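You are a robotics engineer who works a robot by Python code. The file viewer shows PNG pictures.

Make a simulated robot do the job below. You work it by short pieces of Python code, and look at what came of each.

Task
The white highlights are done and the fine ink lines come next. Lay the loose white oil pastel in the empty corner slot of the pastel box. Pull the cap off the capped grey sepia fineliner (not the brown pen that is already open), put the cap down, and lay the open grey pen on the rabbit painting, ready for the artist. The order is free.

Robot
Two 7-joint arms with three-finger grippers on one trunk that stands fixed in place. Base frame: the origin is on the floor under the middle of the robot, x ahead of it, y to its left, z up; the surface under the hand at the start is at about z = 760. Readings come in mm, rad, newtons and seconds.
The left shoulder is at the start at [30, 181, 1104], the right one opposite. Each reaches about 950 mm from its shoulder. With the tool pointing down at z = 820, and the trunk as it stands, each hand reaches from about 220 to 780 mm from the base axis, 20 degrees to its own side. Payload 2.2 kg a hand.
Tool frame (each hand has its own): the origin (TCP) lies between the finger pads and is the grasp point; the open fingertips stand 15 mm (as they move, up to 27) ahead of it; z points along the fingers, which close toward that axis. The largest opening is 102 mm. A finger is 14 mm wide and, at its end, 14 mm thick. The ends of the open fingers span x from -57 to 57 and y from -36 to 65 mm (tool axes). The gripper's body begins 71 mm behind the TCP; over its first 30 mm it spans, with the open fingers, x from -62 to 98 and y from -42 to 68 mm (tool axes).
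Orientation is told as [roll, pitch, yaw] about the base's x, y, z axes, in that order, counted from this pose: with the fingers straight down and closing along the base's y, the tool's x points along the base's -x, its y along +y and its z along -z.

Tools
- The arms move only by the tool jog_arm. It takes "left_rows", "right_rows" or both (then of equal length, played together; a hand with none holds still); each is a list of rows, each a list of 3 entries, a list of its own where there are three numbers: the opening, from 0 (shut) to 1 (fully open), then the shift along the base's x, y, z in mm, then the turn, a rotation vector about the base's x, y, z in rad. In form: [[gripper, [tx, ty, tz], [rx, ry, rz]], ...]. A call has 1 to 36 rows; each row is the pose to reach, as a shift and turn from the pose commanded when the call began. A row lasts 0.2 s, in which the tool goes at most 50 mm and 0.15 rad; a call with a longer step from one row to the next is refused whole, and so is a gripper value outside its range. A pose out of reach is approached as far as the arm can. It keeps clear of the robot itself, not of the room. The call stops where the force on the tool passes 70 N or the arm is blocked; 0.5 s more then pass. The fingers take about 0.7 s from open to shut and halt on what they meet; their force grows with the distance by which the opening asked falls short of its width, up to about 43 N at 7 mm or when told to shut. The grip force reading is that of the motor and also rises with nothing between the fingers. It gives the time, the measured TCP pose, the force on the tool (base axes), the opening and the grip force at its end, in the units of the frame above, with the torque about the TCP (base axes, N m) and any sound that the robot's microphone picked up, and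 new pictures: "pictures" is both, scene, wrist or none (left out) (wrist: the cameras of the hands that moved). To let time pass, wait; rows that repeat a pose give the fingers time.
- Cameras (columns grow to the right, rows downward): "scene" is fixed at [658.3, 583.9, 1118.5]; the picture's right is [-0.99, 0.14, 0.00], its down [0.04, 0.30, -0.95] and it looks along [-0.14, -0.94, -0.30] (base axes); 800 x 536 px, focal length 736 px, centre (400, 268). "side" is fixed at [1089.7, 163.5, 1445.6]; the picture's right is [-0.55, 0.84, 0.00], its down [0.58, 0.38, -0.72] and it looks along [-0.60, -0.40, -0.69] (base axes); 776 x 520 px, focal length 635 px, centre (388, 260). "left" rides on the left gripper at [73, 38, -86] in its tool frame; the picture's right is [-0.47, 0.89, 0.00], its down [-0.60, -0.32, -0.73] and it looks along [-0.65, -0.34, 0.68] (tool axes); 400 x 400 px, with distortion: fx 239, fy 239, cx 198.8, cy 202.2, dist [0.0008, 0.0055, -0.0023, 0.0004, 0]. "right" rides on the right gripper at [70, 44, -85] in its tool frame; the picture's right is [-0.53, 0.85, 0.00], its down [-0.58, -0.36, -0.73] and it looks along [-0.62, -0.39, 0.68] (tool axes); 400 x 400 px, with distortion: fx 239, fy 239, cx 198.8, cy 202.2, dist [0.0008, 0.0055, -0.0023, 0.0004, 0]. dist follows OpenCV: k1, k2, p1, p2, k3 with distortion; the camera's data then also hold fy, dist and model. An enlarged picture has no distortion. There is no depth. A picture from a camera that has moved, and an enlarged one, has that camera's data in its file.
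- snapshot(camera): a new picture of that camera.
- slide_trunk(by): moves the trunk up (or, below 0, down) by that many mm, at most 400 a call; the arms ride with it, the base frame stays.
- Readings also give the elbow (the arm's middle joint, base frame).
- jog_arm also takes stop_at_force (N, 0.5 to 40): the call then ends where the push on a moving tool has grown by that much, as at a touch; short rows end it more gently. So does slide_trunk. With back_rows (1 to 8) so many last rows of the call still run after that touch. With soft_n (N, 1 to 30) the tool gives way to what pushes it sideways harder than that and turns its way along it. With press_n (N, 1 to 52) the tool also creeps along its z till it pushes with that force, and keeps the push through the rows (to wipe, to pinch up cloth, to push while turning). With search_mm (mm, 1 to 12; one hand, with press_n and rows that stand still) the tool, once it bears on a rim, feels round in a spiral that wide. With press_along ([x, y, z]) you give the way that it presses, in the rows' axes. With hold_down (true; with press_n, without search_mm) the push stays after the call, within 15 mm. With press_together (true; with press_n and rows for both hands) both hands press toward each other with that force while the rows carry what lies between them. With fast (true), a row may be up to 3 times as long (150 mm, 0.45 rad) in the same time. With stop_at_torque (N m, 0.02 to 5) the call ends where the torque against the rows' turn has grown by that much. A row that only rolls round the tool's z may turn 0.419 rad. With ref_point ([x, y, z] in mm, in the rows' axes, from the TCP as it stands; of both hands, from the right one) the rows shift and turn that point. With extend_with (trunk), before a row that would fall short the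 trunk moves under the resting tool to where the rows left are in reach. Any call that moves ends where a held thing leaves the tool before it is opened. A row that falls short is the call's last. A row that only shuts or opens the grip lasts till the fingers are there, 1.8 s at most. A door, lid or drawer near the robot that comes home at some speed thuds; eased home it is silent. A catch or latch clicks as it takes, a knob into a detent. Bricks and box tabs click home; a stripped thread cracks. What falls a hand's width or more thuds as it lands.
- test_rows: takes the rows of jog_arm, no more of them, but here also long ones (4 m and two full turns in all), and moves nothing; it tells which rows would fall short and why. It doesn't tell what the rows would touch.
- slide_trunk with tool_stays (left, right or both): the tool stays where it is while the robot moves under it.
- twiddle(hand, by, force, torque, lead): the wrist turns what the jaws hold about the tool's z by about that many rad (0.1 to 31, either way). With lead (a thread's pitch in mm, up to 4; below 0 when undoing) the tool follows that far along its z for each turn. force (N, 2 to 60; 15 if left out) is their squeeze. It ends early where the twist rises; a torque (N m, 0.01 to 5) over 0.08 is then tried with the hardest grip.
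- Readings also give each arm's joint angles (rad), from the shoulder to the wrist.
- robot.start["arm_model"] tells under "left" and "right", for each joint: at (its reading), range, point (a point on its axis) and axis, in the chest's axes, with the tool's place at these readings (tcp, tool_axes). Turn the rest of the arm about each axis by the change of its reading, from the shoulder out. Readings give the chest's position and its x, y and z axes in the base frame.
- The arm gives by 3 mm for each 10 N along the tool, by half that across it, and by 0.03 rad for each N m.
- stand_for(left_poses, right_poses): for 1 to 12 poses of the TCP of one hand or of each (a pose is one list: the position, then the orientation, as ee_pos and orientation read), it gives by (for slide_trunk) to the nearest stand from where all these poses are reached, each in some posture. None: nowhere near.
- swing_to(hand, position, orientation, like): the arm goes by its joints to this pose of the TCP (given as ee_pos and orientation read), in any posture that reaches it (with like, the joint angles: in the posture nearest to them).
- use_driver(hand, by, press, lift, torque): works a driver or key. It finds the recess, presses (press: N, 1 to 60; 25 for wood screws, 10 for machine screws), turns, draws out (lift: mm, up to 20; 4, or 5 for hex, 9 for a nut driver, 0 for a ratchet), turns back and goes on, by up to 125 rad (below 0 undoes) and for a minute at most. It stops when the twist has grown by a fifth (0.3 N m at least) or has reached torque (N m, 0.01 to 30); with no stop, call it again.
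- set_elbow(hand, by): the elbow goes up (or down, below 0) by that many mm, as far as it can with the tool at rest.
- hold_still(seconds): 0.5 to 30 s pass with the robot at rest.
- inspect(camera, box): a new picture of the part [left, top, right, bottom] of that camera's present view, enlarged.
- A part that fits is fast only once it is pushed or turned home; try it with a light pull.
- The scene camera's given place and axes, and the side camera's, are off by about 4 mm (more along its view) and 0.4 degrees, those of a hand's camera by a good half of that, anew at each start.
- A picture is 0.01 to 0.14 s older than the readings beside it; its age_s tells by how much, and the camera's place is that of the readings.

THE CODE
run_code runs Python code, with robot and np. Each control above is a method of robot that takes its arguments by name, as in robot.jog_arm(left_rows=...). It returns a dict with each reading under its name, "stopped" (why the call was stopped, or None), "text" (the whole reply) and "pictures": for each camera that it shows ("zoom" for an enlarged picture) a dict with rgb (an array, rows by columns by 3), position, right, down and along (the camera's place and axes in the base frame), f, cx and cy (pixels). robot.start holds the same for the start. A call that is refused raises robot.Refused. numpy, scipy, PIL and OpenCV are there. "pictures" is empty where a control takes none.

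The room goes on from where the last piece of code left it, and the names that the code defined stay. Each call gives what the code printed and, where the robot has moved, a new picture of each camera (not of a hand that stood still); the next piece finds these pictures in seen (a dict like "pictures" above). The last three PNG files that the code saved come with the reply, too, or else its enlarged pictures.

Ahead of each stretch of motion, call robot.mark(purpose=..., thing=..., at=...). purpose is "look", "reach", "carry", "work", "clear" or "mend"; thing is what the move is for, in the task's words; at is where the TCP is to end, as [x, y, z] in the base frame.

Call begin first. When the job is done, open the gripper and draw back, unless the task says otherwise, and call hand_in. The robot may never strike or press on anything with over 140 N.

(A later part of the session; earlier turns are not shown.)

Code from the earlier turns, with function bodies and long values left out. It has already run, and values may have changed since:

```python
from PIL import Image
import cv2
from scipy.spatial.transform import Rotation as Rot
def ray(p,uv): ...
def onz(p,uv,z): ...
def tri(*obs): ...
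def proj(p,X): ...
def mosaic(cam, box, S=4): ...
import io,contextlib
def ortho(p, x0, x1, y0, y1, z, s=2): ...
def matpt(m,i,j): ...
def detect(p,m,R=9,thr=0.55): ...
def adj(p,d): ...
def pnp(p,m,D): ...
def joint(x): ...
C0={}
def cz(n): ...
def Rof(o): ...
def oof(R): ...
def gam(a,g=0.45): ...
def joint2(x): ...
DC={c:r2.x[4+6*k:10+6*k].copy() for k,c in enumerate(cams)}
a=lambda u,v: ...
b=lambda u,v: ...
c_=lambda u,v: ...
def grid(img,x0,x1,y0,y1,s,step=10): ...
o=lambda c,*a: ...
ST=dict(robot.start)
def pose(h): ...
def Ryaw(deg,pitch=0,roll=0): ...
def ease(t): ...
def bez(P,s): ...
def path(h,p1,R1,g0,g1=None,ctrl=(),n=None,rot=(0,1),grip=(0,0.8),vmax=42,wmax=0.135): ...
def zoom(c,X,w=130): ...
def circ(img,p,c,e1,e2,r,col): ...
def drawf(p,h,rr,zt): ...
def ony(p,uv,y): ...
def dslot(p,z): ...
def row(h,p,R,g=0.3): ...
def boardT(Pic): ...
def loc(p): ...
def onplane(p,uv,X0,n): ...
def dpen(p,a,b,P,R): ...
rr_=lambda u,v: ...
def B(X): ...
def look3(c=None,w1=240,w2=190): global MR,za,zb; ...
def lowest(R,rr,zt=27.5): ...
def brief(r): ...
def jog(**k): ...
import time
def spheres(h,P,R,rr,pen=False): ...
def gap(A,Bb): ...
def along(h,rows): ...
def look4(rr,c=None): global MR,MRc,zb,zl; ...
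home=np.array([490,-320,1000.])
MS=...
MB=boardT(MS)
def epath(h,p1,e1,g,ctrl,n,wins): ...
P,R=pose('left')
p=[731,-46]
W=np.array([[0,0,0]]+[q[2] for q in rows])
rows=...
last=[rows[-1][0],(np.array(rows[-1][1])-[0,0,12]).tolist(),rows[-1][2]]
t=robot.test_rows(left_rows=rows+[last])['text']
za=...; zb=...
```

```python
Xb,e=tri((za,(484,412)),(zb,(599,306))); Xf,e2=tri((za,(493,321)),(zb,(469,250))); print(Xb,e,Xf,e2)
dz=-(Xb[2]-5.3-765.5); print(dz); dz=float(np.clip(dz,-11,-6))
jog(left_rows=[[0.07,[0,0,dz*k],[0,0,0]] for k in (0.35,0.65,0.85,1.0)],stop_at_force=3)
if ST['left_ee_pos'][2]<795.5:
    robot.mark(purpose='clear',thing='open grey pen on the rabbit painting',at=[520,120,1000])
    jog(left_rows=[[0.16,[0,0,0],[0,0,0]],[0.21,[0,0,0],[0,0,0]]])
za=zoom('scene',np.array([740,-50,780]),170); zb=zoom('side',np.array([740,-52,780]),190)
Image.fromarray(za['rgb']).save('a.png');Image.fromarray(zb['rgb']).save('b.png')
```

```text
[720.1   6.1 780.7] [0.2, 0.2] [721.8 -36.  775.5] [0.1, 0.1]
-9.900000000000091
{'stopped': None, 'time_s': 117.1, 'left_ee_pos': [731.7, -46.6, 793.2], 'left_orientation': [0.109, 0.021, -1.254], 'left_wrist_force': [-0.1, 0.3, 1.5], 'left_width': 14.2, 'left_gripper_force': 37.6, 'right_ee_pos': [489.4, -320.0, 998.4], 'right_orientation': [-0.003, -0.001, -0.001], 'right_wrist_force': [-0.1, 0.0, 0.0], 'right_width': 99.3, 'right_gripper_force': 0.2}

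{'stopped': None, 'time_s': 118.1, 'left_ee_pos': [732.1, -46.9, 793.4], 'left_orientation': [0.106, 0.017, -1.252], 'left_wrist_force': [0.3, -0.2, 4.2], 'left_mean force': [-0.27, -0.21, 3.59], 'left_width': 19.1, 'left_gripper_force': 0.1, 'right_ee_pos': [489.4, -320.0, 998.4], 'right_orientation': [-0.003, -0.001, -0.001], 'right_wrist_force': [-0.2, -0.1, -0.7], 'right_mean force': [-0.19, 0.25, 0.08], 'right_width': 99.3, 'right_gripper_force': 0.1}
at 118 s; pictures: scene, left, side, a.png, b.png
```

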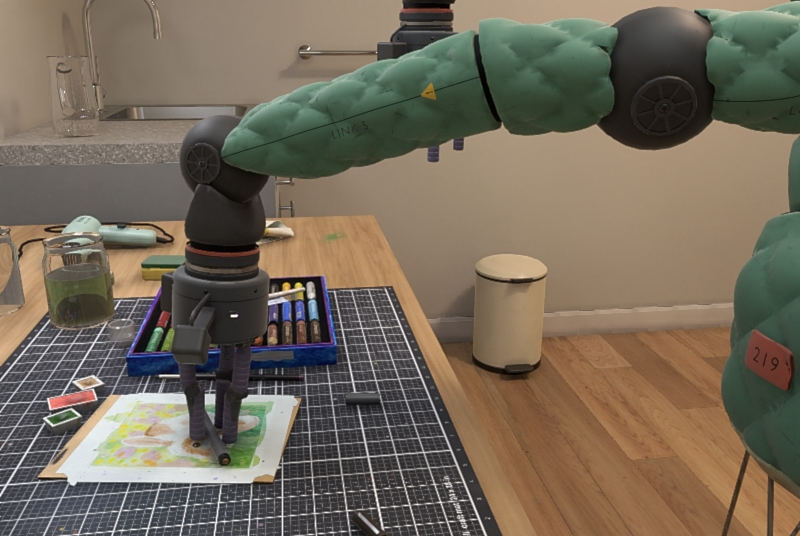

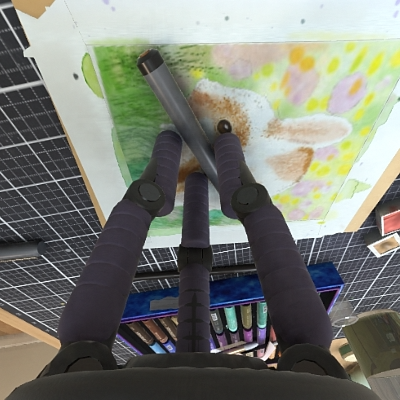

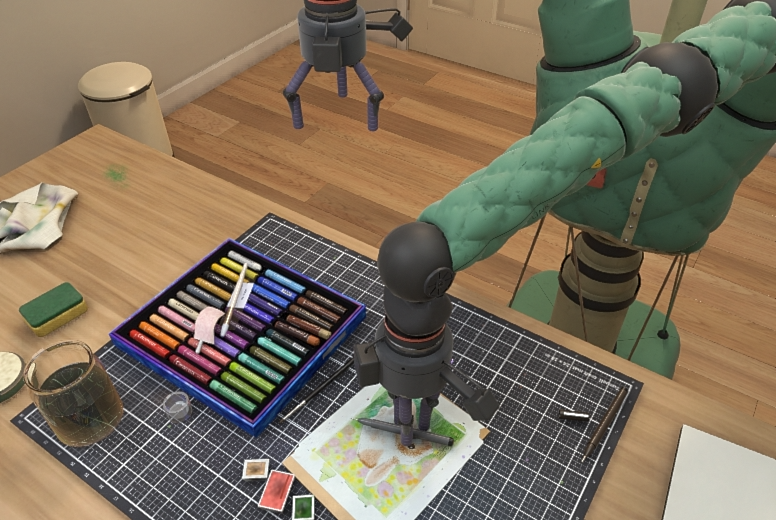

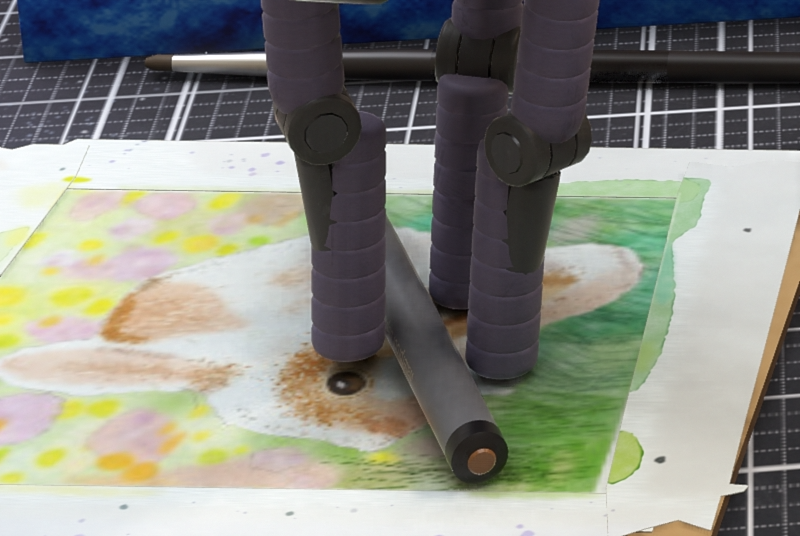

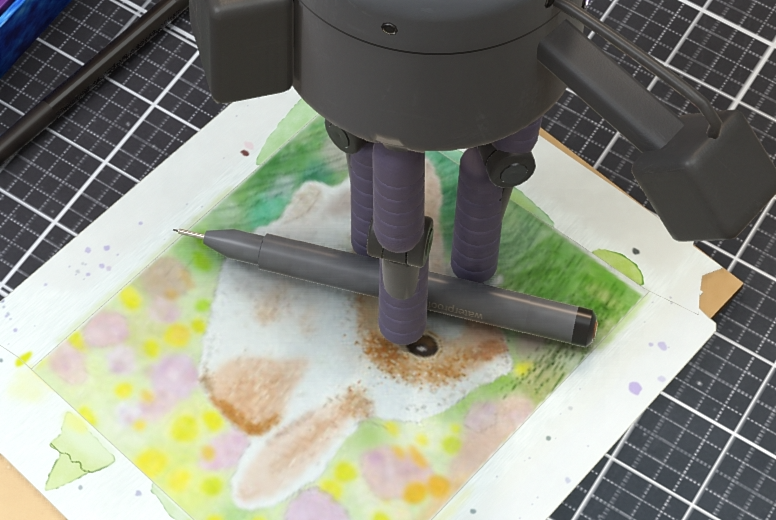

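```python
P,R=pose('left'); homeL=np.array([500,150,1000.])
pre=[[0.27,[0,0,1.5],[0,0,0]],[0.36,[0,0,3],[0,0,0]],[0.42,[0,0,7],[0,0,0]],[0.42,[0,0,16],[0,0,0]]]
rvv=Rot.from_matrix(Ryaw(-50)@R.T).as_rotvec(); n=13; rest=[]
for k in range(1,n+1):
    t=k/n; s=0.25*(1-(1-t)**2)+0.75*ease(t)
    rest.append([float(min(1,0.42+0.58*t/0.8)),(bez([P+[0,0,16],P+[-10,0,120],homeL],s)-P).round(2).tolist(),(rvv*ease(t)).tolist()])
t=robot.test_rows(left_rows=pre+rest)['text']; print(t)
if t.startswith('every'):
    robot.mark(purpose='clear',thing='open grey pen on the rabbit painting',at=homeL.tolist())
    jog(left_rows=pre+rest)
time.sleep(2.5)
with contextlib.redirect_stdout(io.StringIO()):
    MS=adj(mosaic('side',[0,0,776,520],4),DC['side']); ML=mosaic('left',[0,0,400,400],4)
MB=boardT(MS)
A=(490,960,-480,190,765,1.2)
Image.fromarray(np.hstack([ortho(C0['side'],*A),ortho(MS,*A)])).save('a.png')
Image.fromarray(zoom('scene',np.array([720,-60,770]),380)['rgb']).save('b.png')
Image.fromarray(gam(zoom('side',[650,-385,780],130)['rgb'],0.7)).save('c.png')
```

```text
every row is in reach
{'stopped': None, 'time_s': 122.0, 'left_ee_pos': [497.4, 151.7, 1001.8], 'left_orientation': [0.002, 0.0, -0.878], 'left_wrist_force': [-0.1, 0.3, 0.1], 'left_width': 97.4, 'left_gripper_force': 0.1, 'right_ee_pos': [489.6, -319.4, 998.5], 'right_orientation': [-0.003, -0.001, -0.001], 'right_wrist_force': [0.4, -0.6, -0.3], 'right_width': 99.3, 'right_gripper_force': 0.1}

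board: inliers 556 turn 0.4 shift [21.6 -6. ]
at 122 s; pictures: scene, left, side, a.png, b.png, c.png
```

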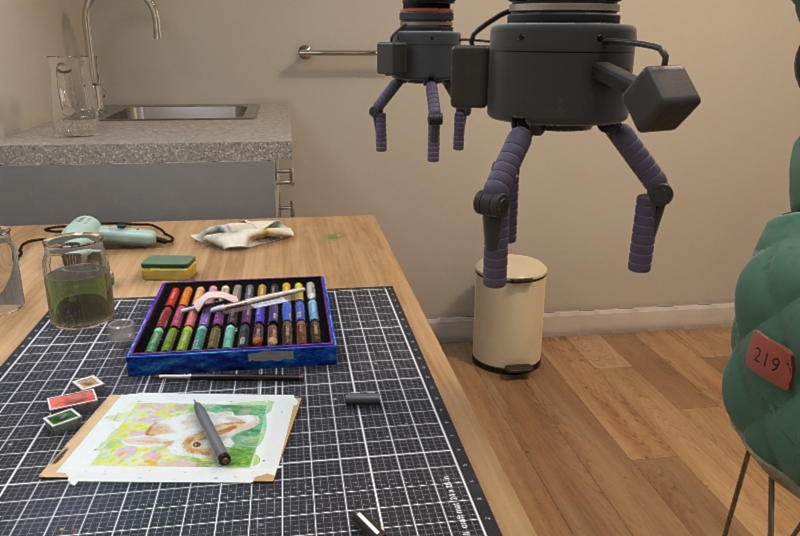

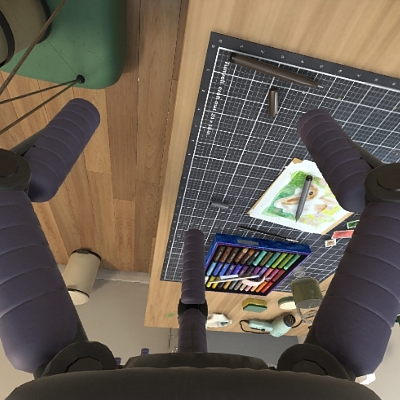

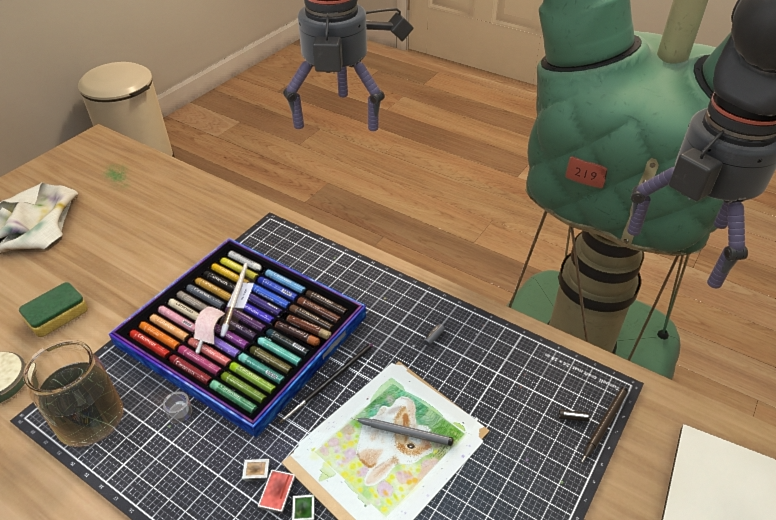

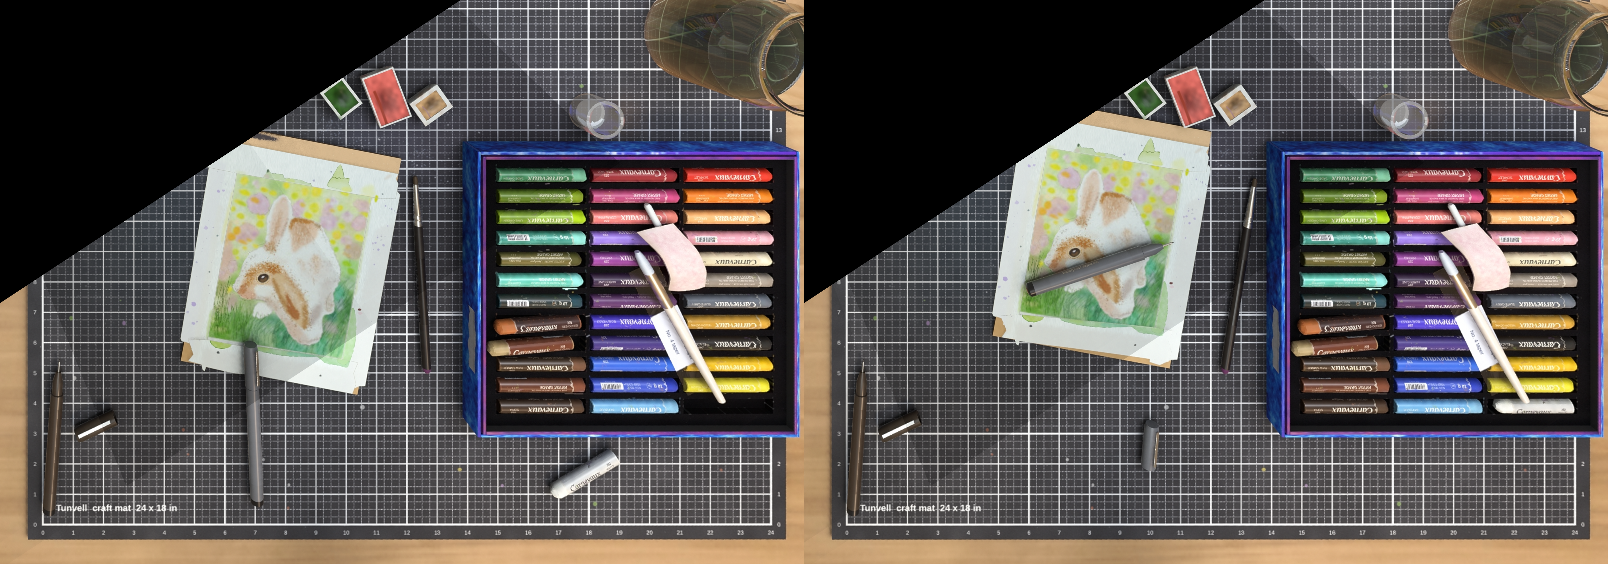

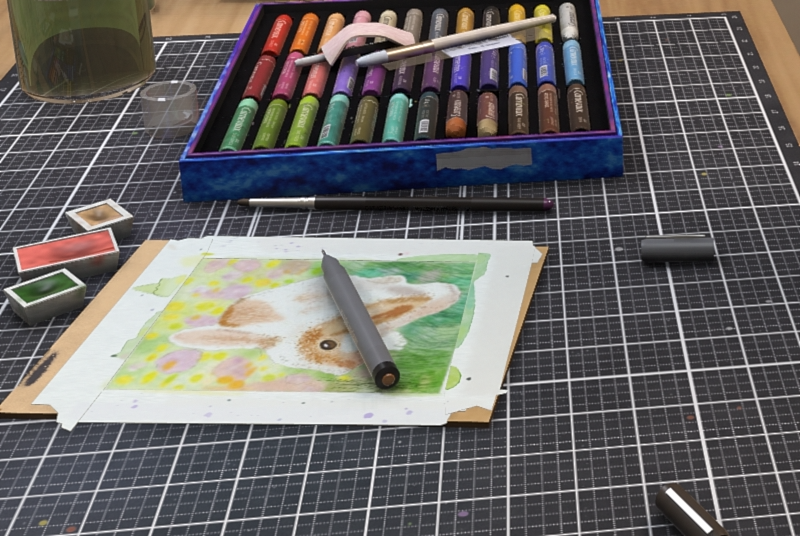

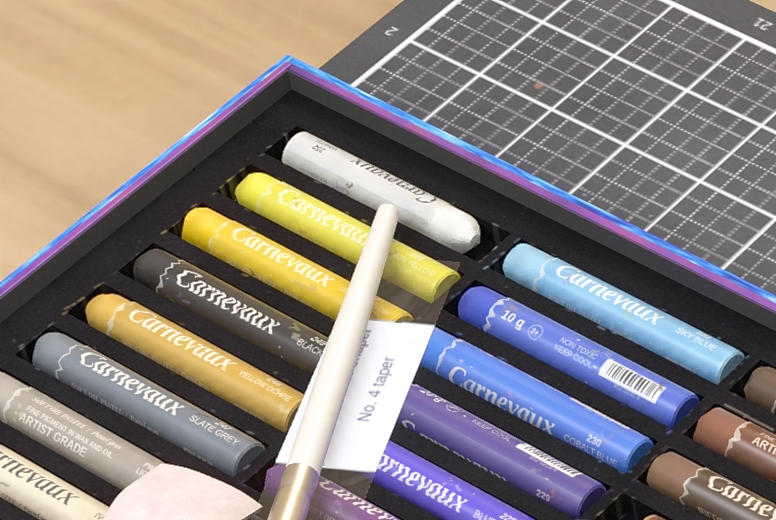

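```python
with contextlib.redirect_stdout(io.StringIO()):
    MC=adj(mosaic('scene',[100,340,400,500],4),DC['scene']); MR=mosaic('right',[0,0,400,400],4)
MRc,_=loc(MR); MLc,_=loc(ML)
def strip(p,a,b,s=8,w=9):
    a=np.array(a,float);b=np.array(b,float);L=np.linalg.norm(b-a);d=(b-a)/L
    n=np.cross(d,p['position']-a); n/=np.linalg.norm(n)
    U,V=np.meshgrid(np.arange(-5,165,1/s),np.arange(-w,w,1/s))
    uv=proj(p,a+U[...,None]*d+V[...,None]*n).astype(np.float32)
    return gam(cv2.remap(p['rgb'],uv[...,0],uv[...,1],cv2.INTER_CUBIC),0.5)
a0,b0=[650,-165.5,765.5],[814,-155,765.5]; a1,b1=[650,-163,765.5],[812,-179.5,765.5]
ims=[]
for p0,p1 in ((C0['scene'],MC),(C0['side'],MS),(C0['left'],MLc),(C0['right'],MRc)):
    ims+= [strip(p0,a0,b0),strip(p1,a1,b1)]
Image.fromarray(np.vstack(ims)).save('a.png')
A=(625,720,-130,50,765.7,5)
Image.fromarray(np.vstack([grid(ortho(q,*A),*A[:4],5) for q in (C0['side'],MS)])).save('b.png')
```

```text
loc 63 0.13 [2.4 0.6 1.1] [-0.2   0.03 -0.09]
loc 122 0.09 [ 1.4 -1.8 -2.8] [0.07 0.21 0.07]
at 122 s; pictures: a.png, b.png
```

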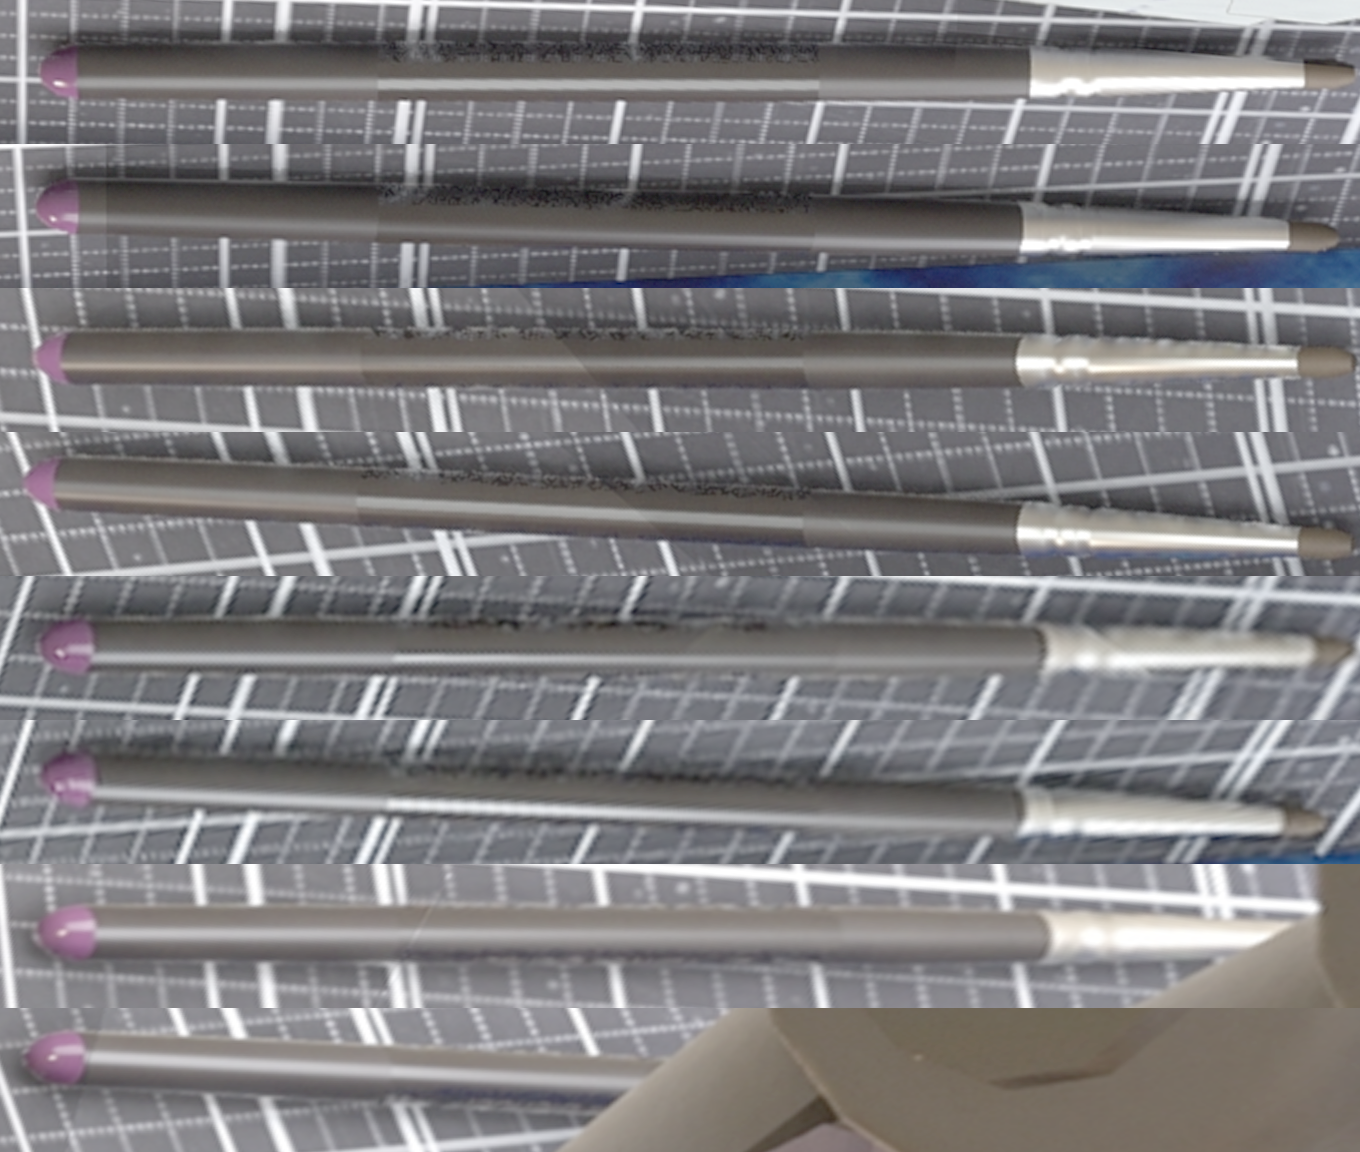

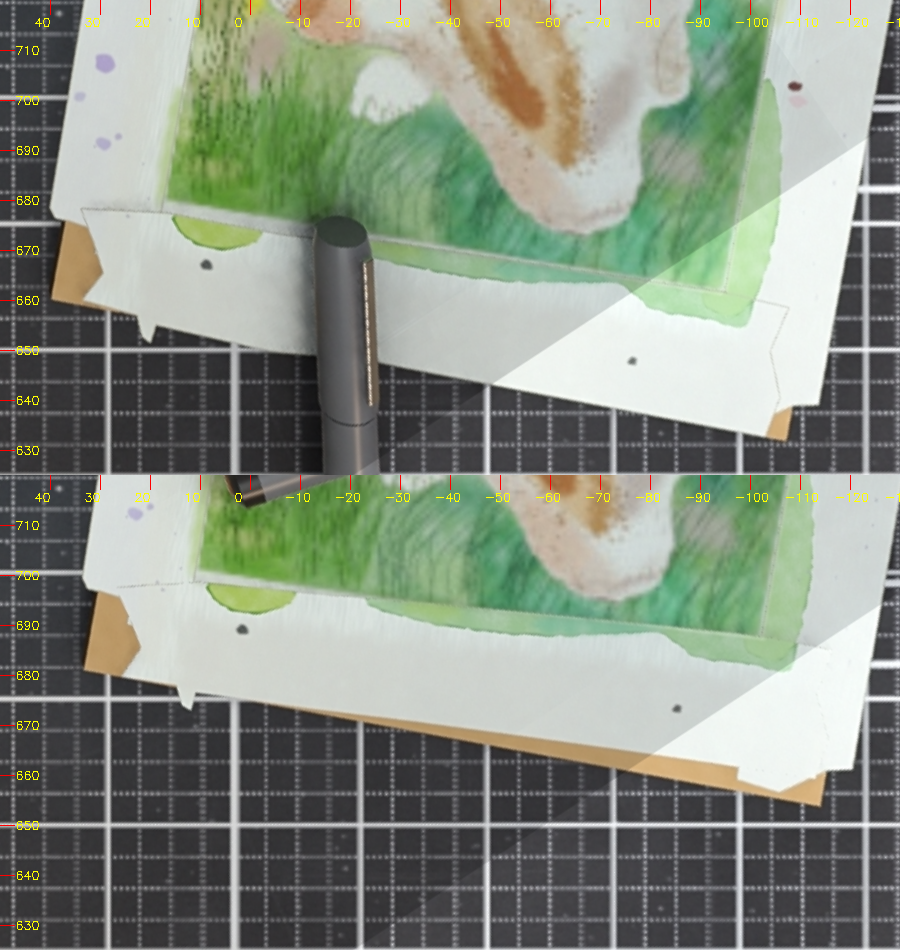

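Request:
hand_in()

```text
Handed in.
```

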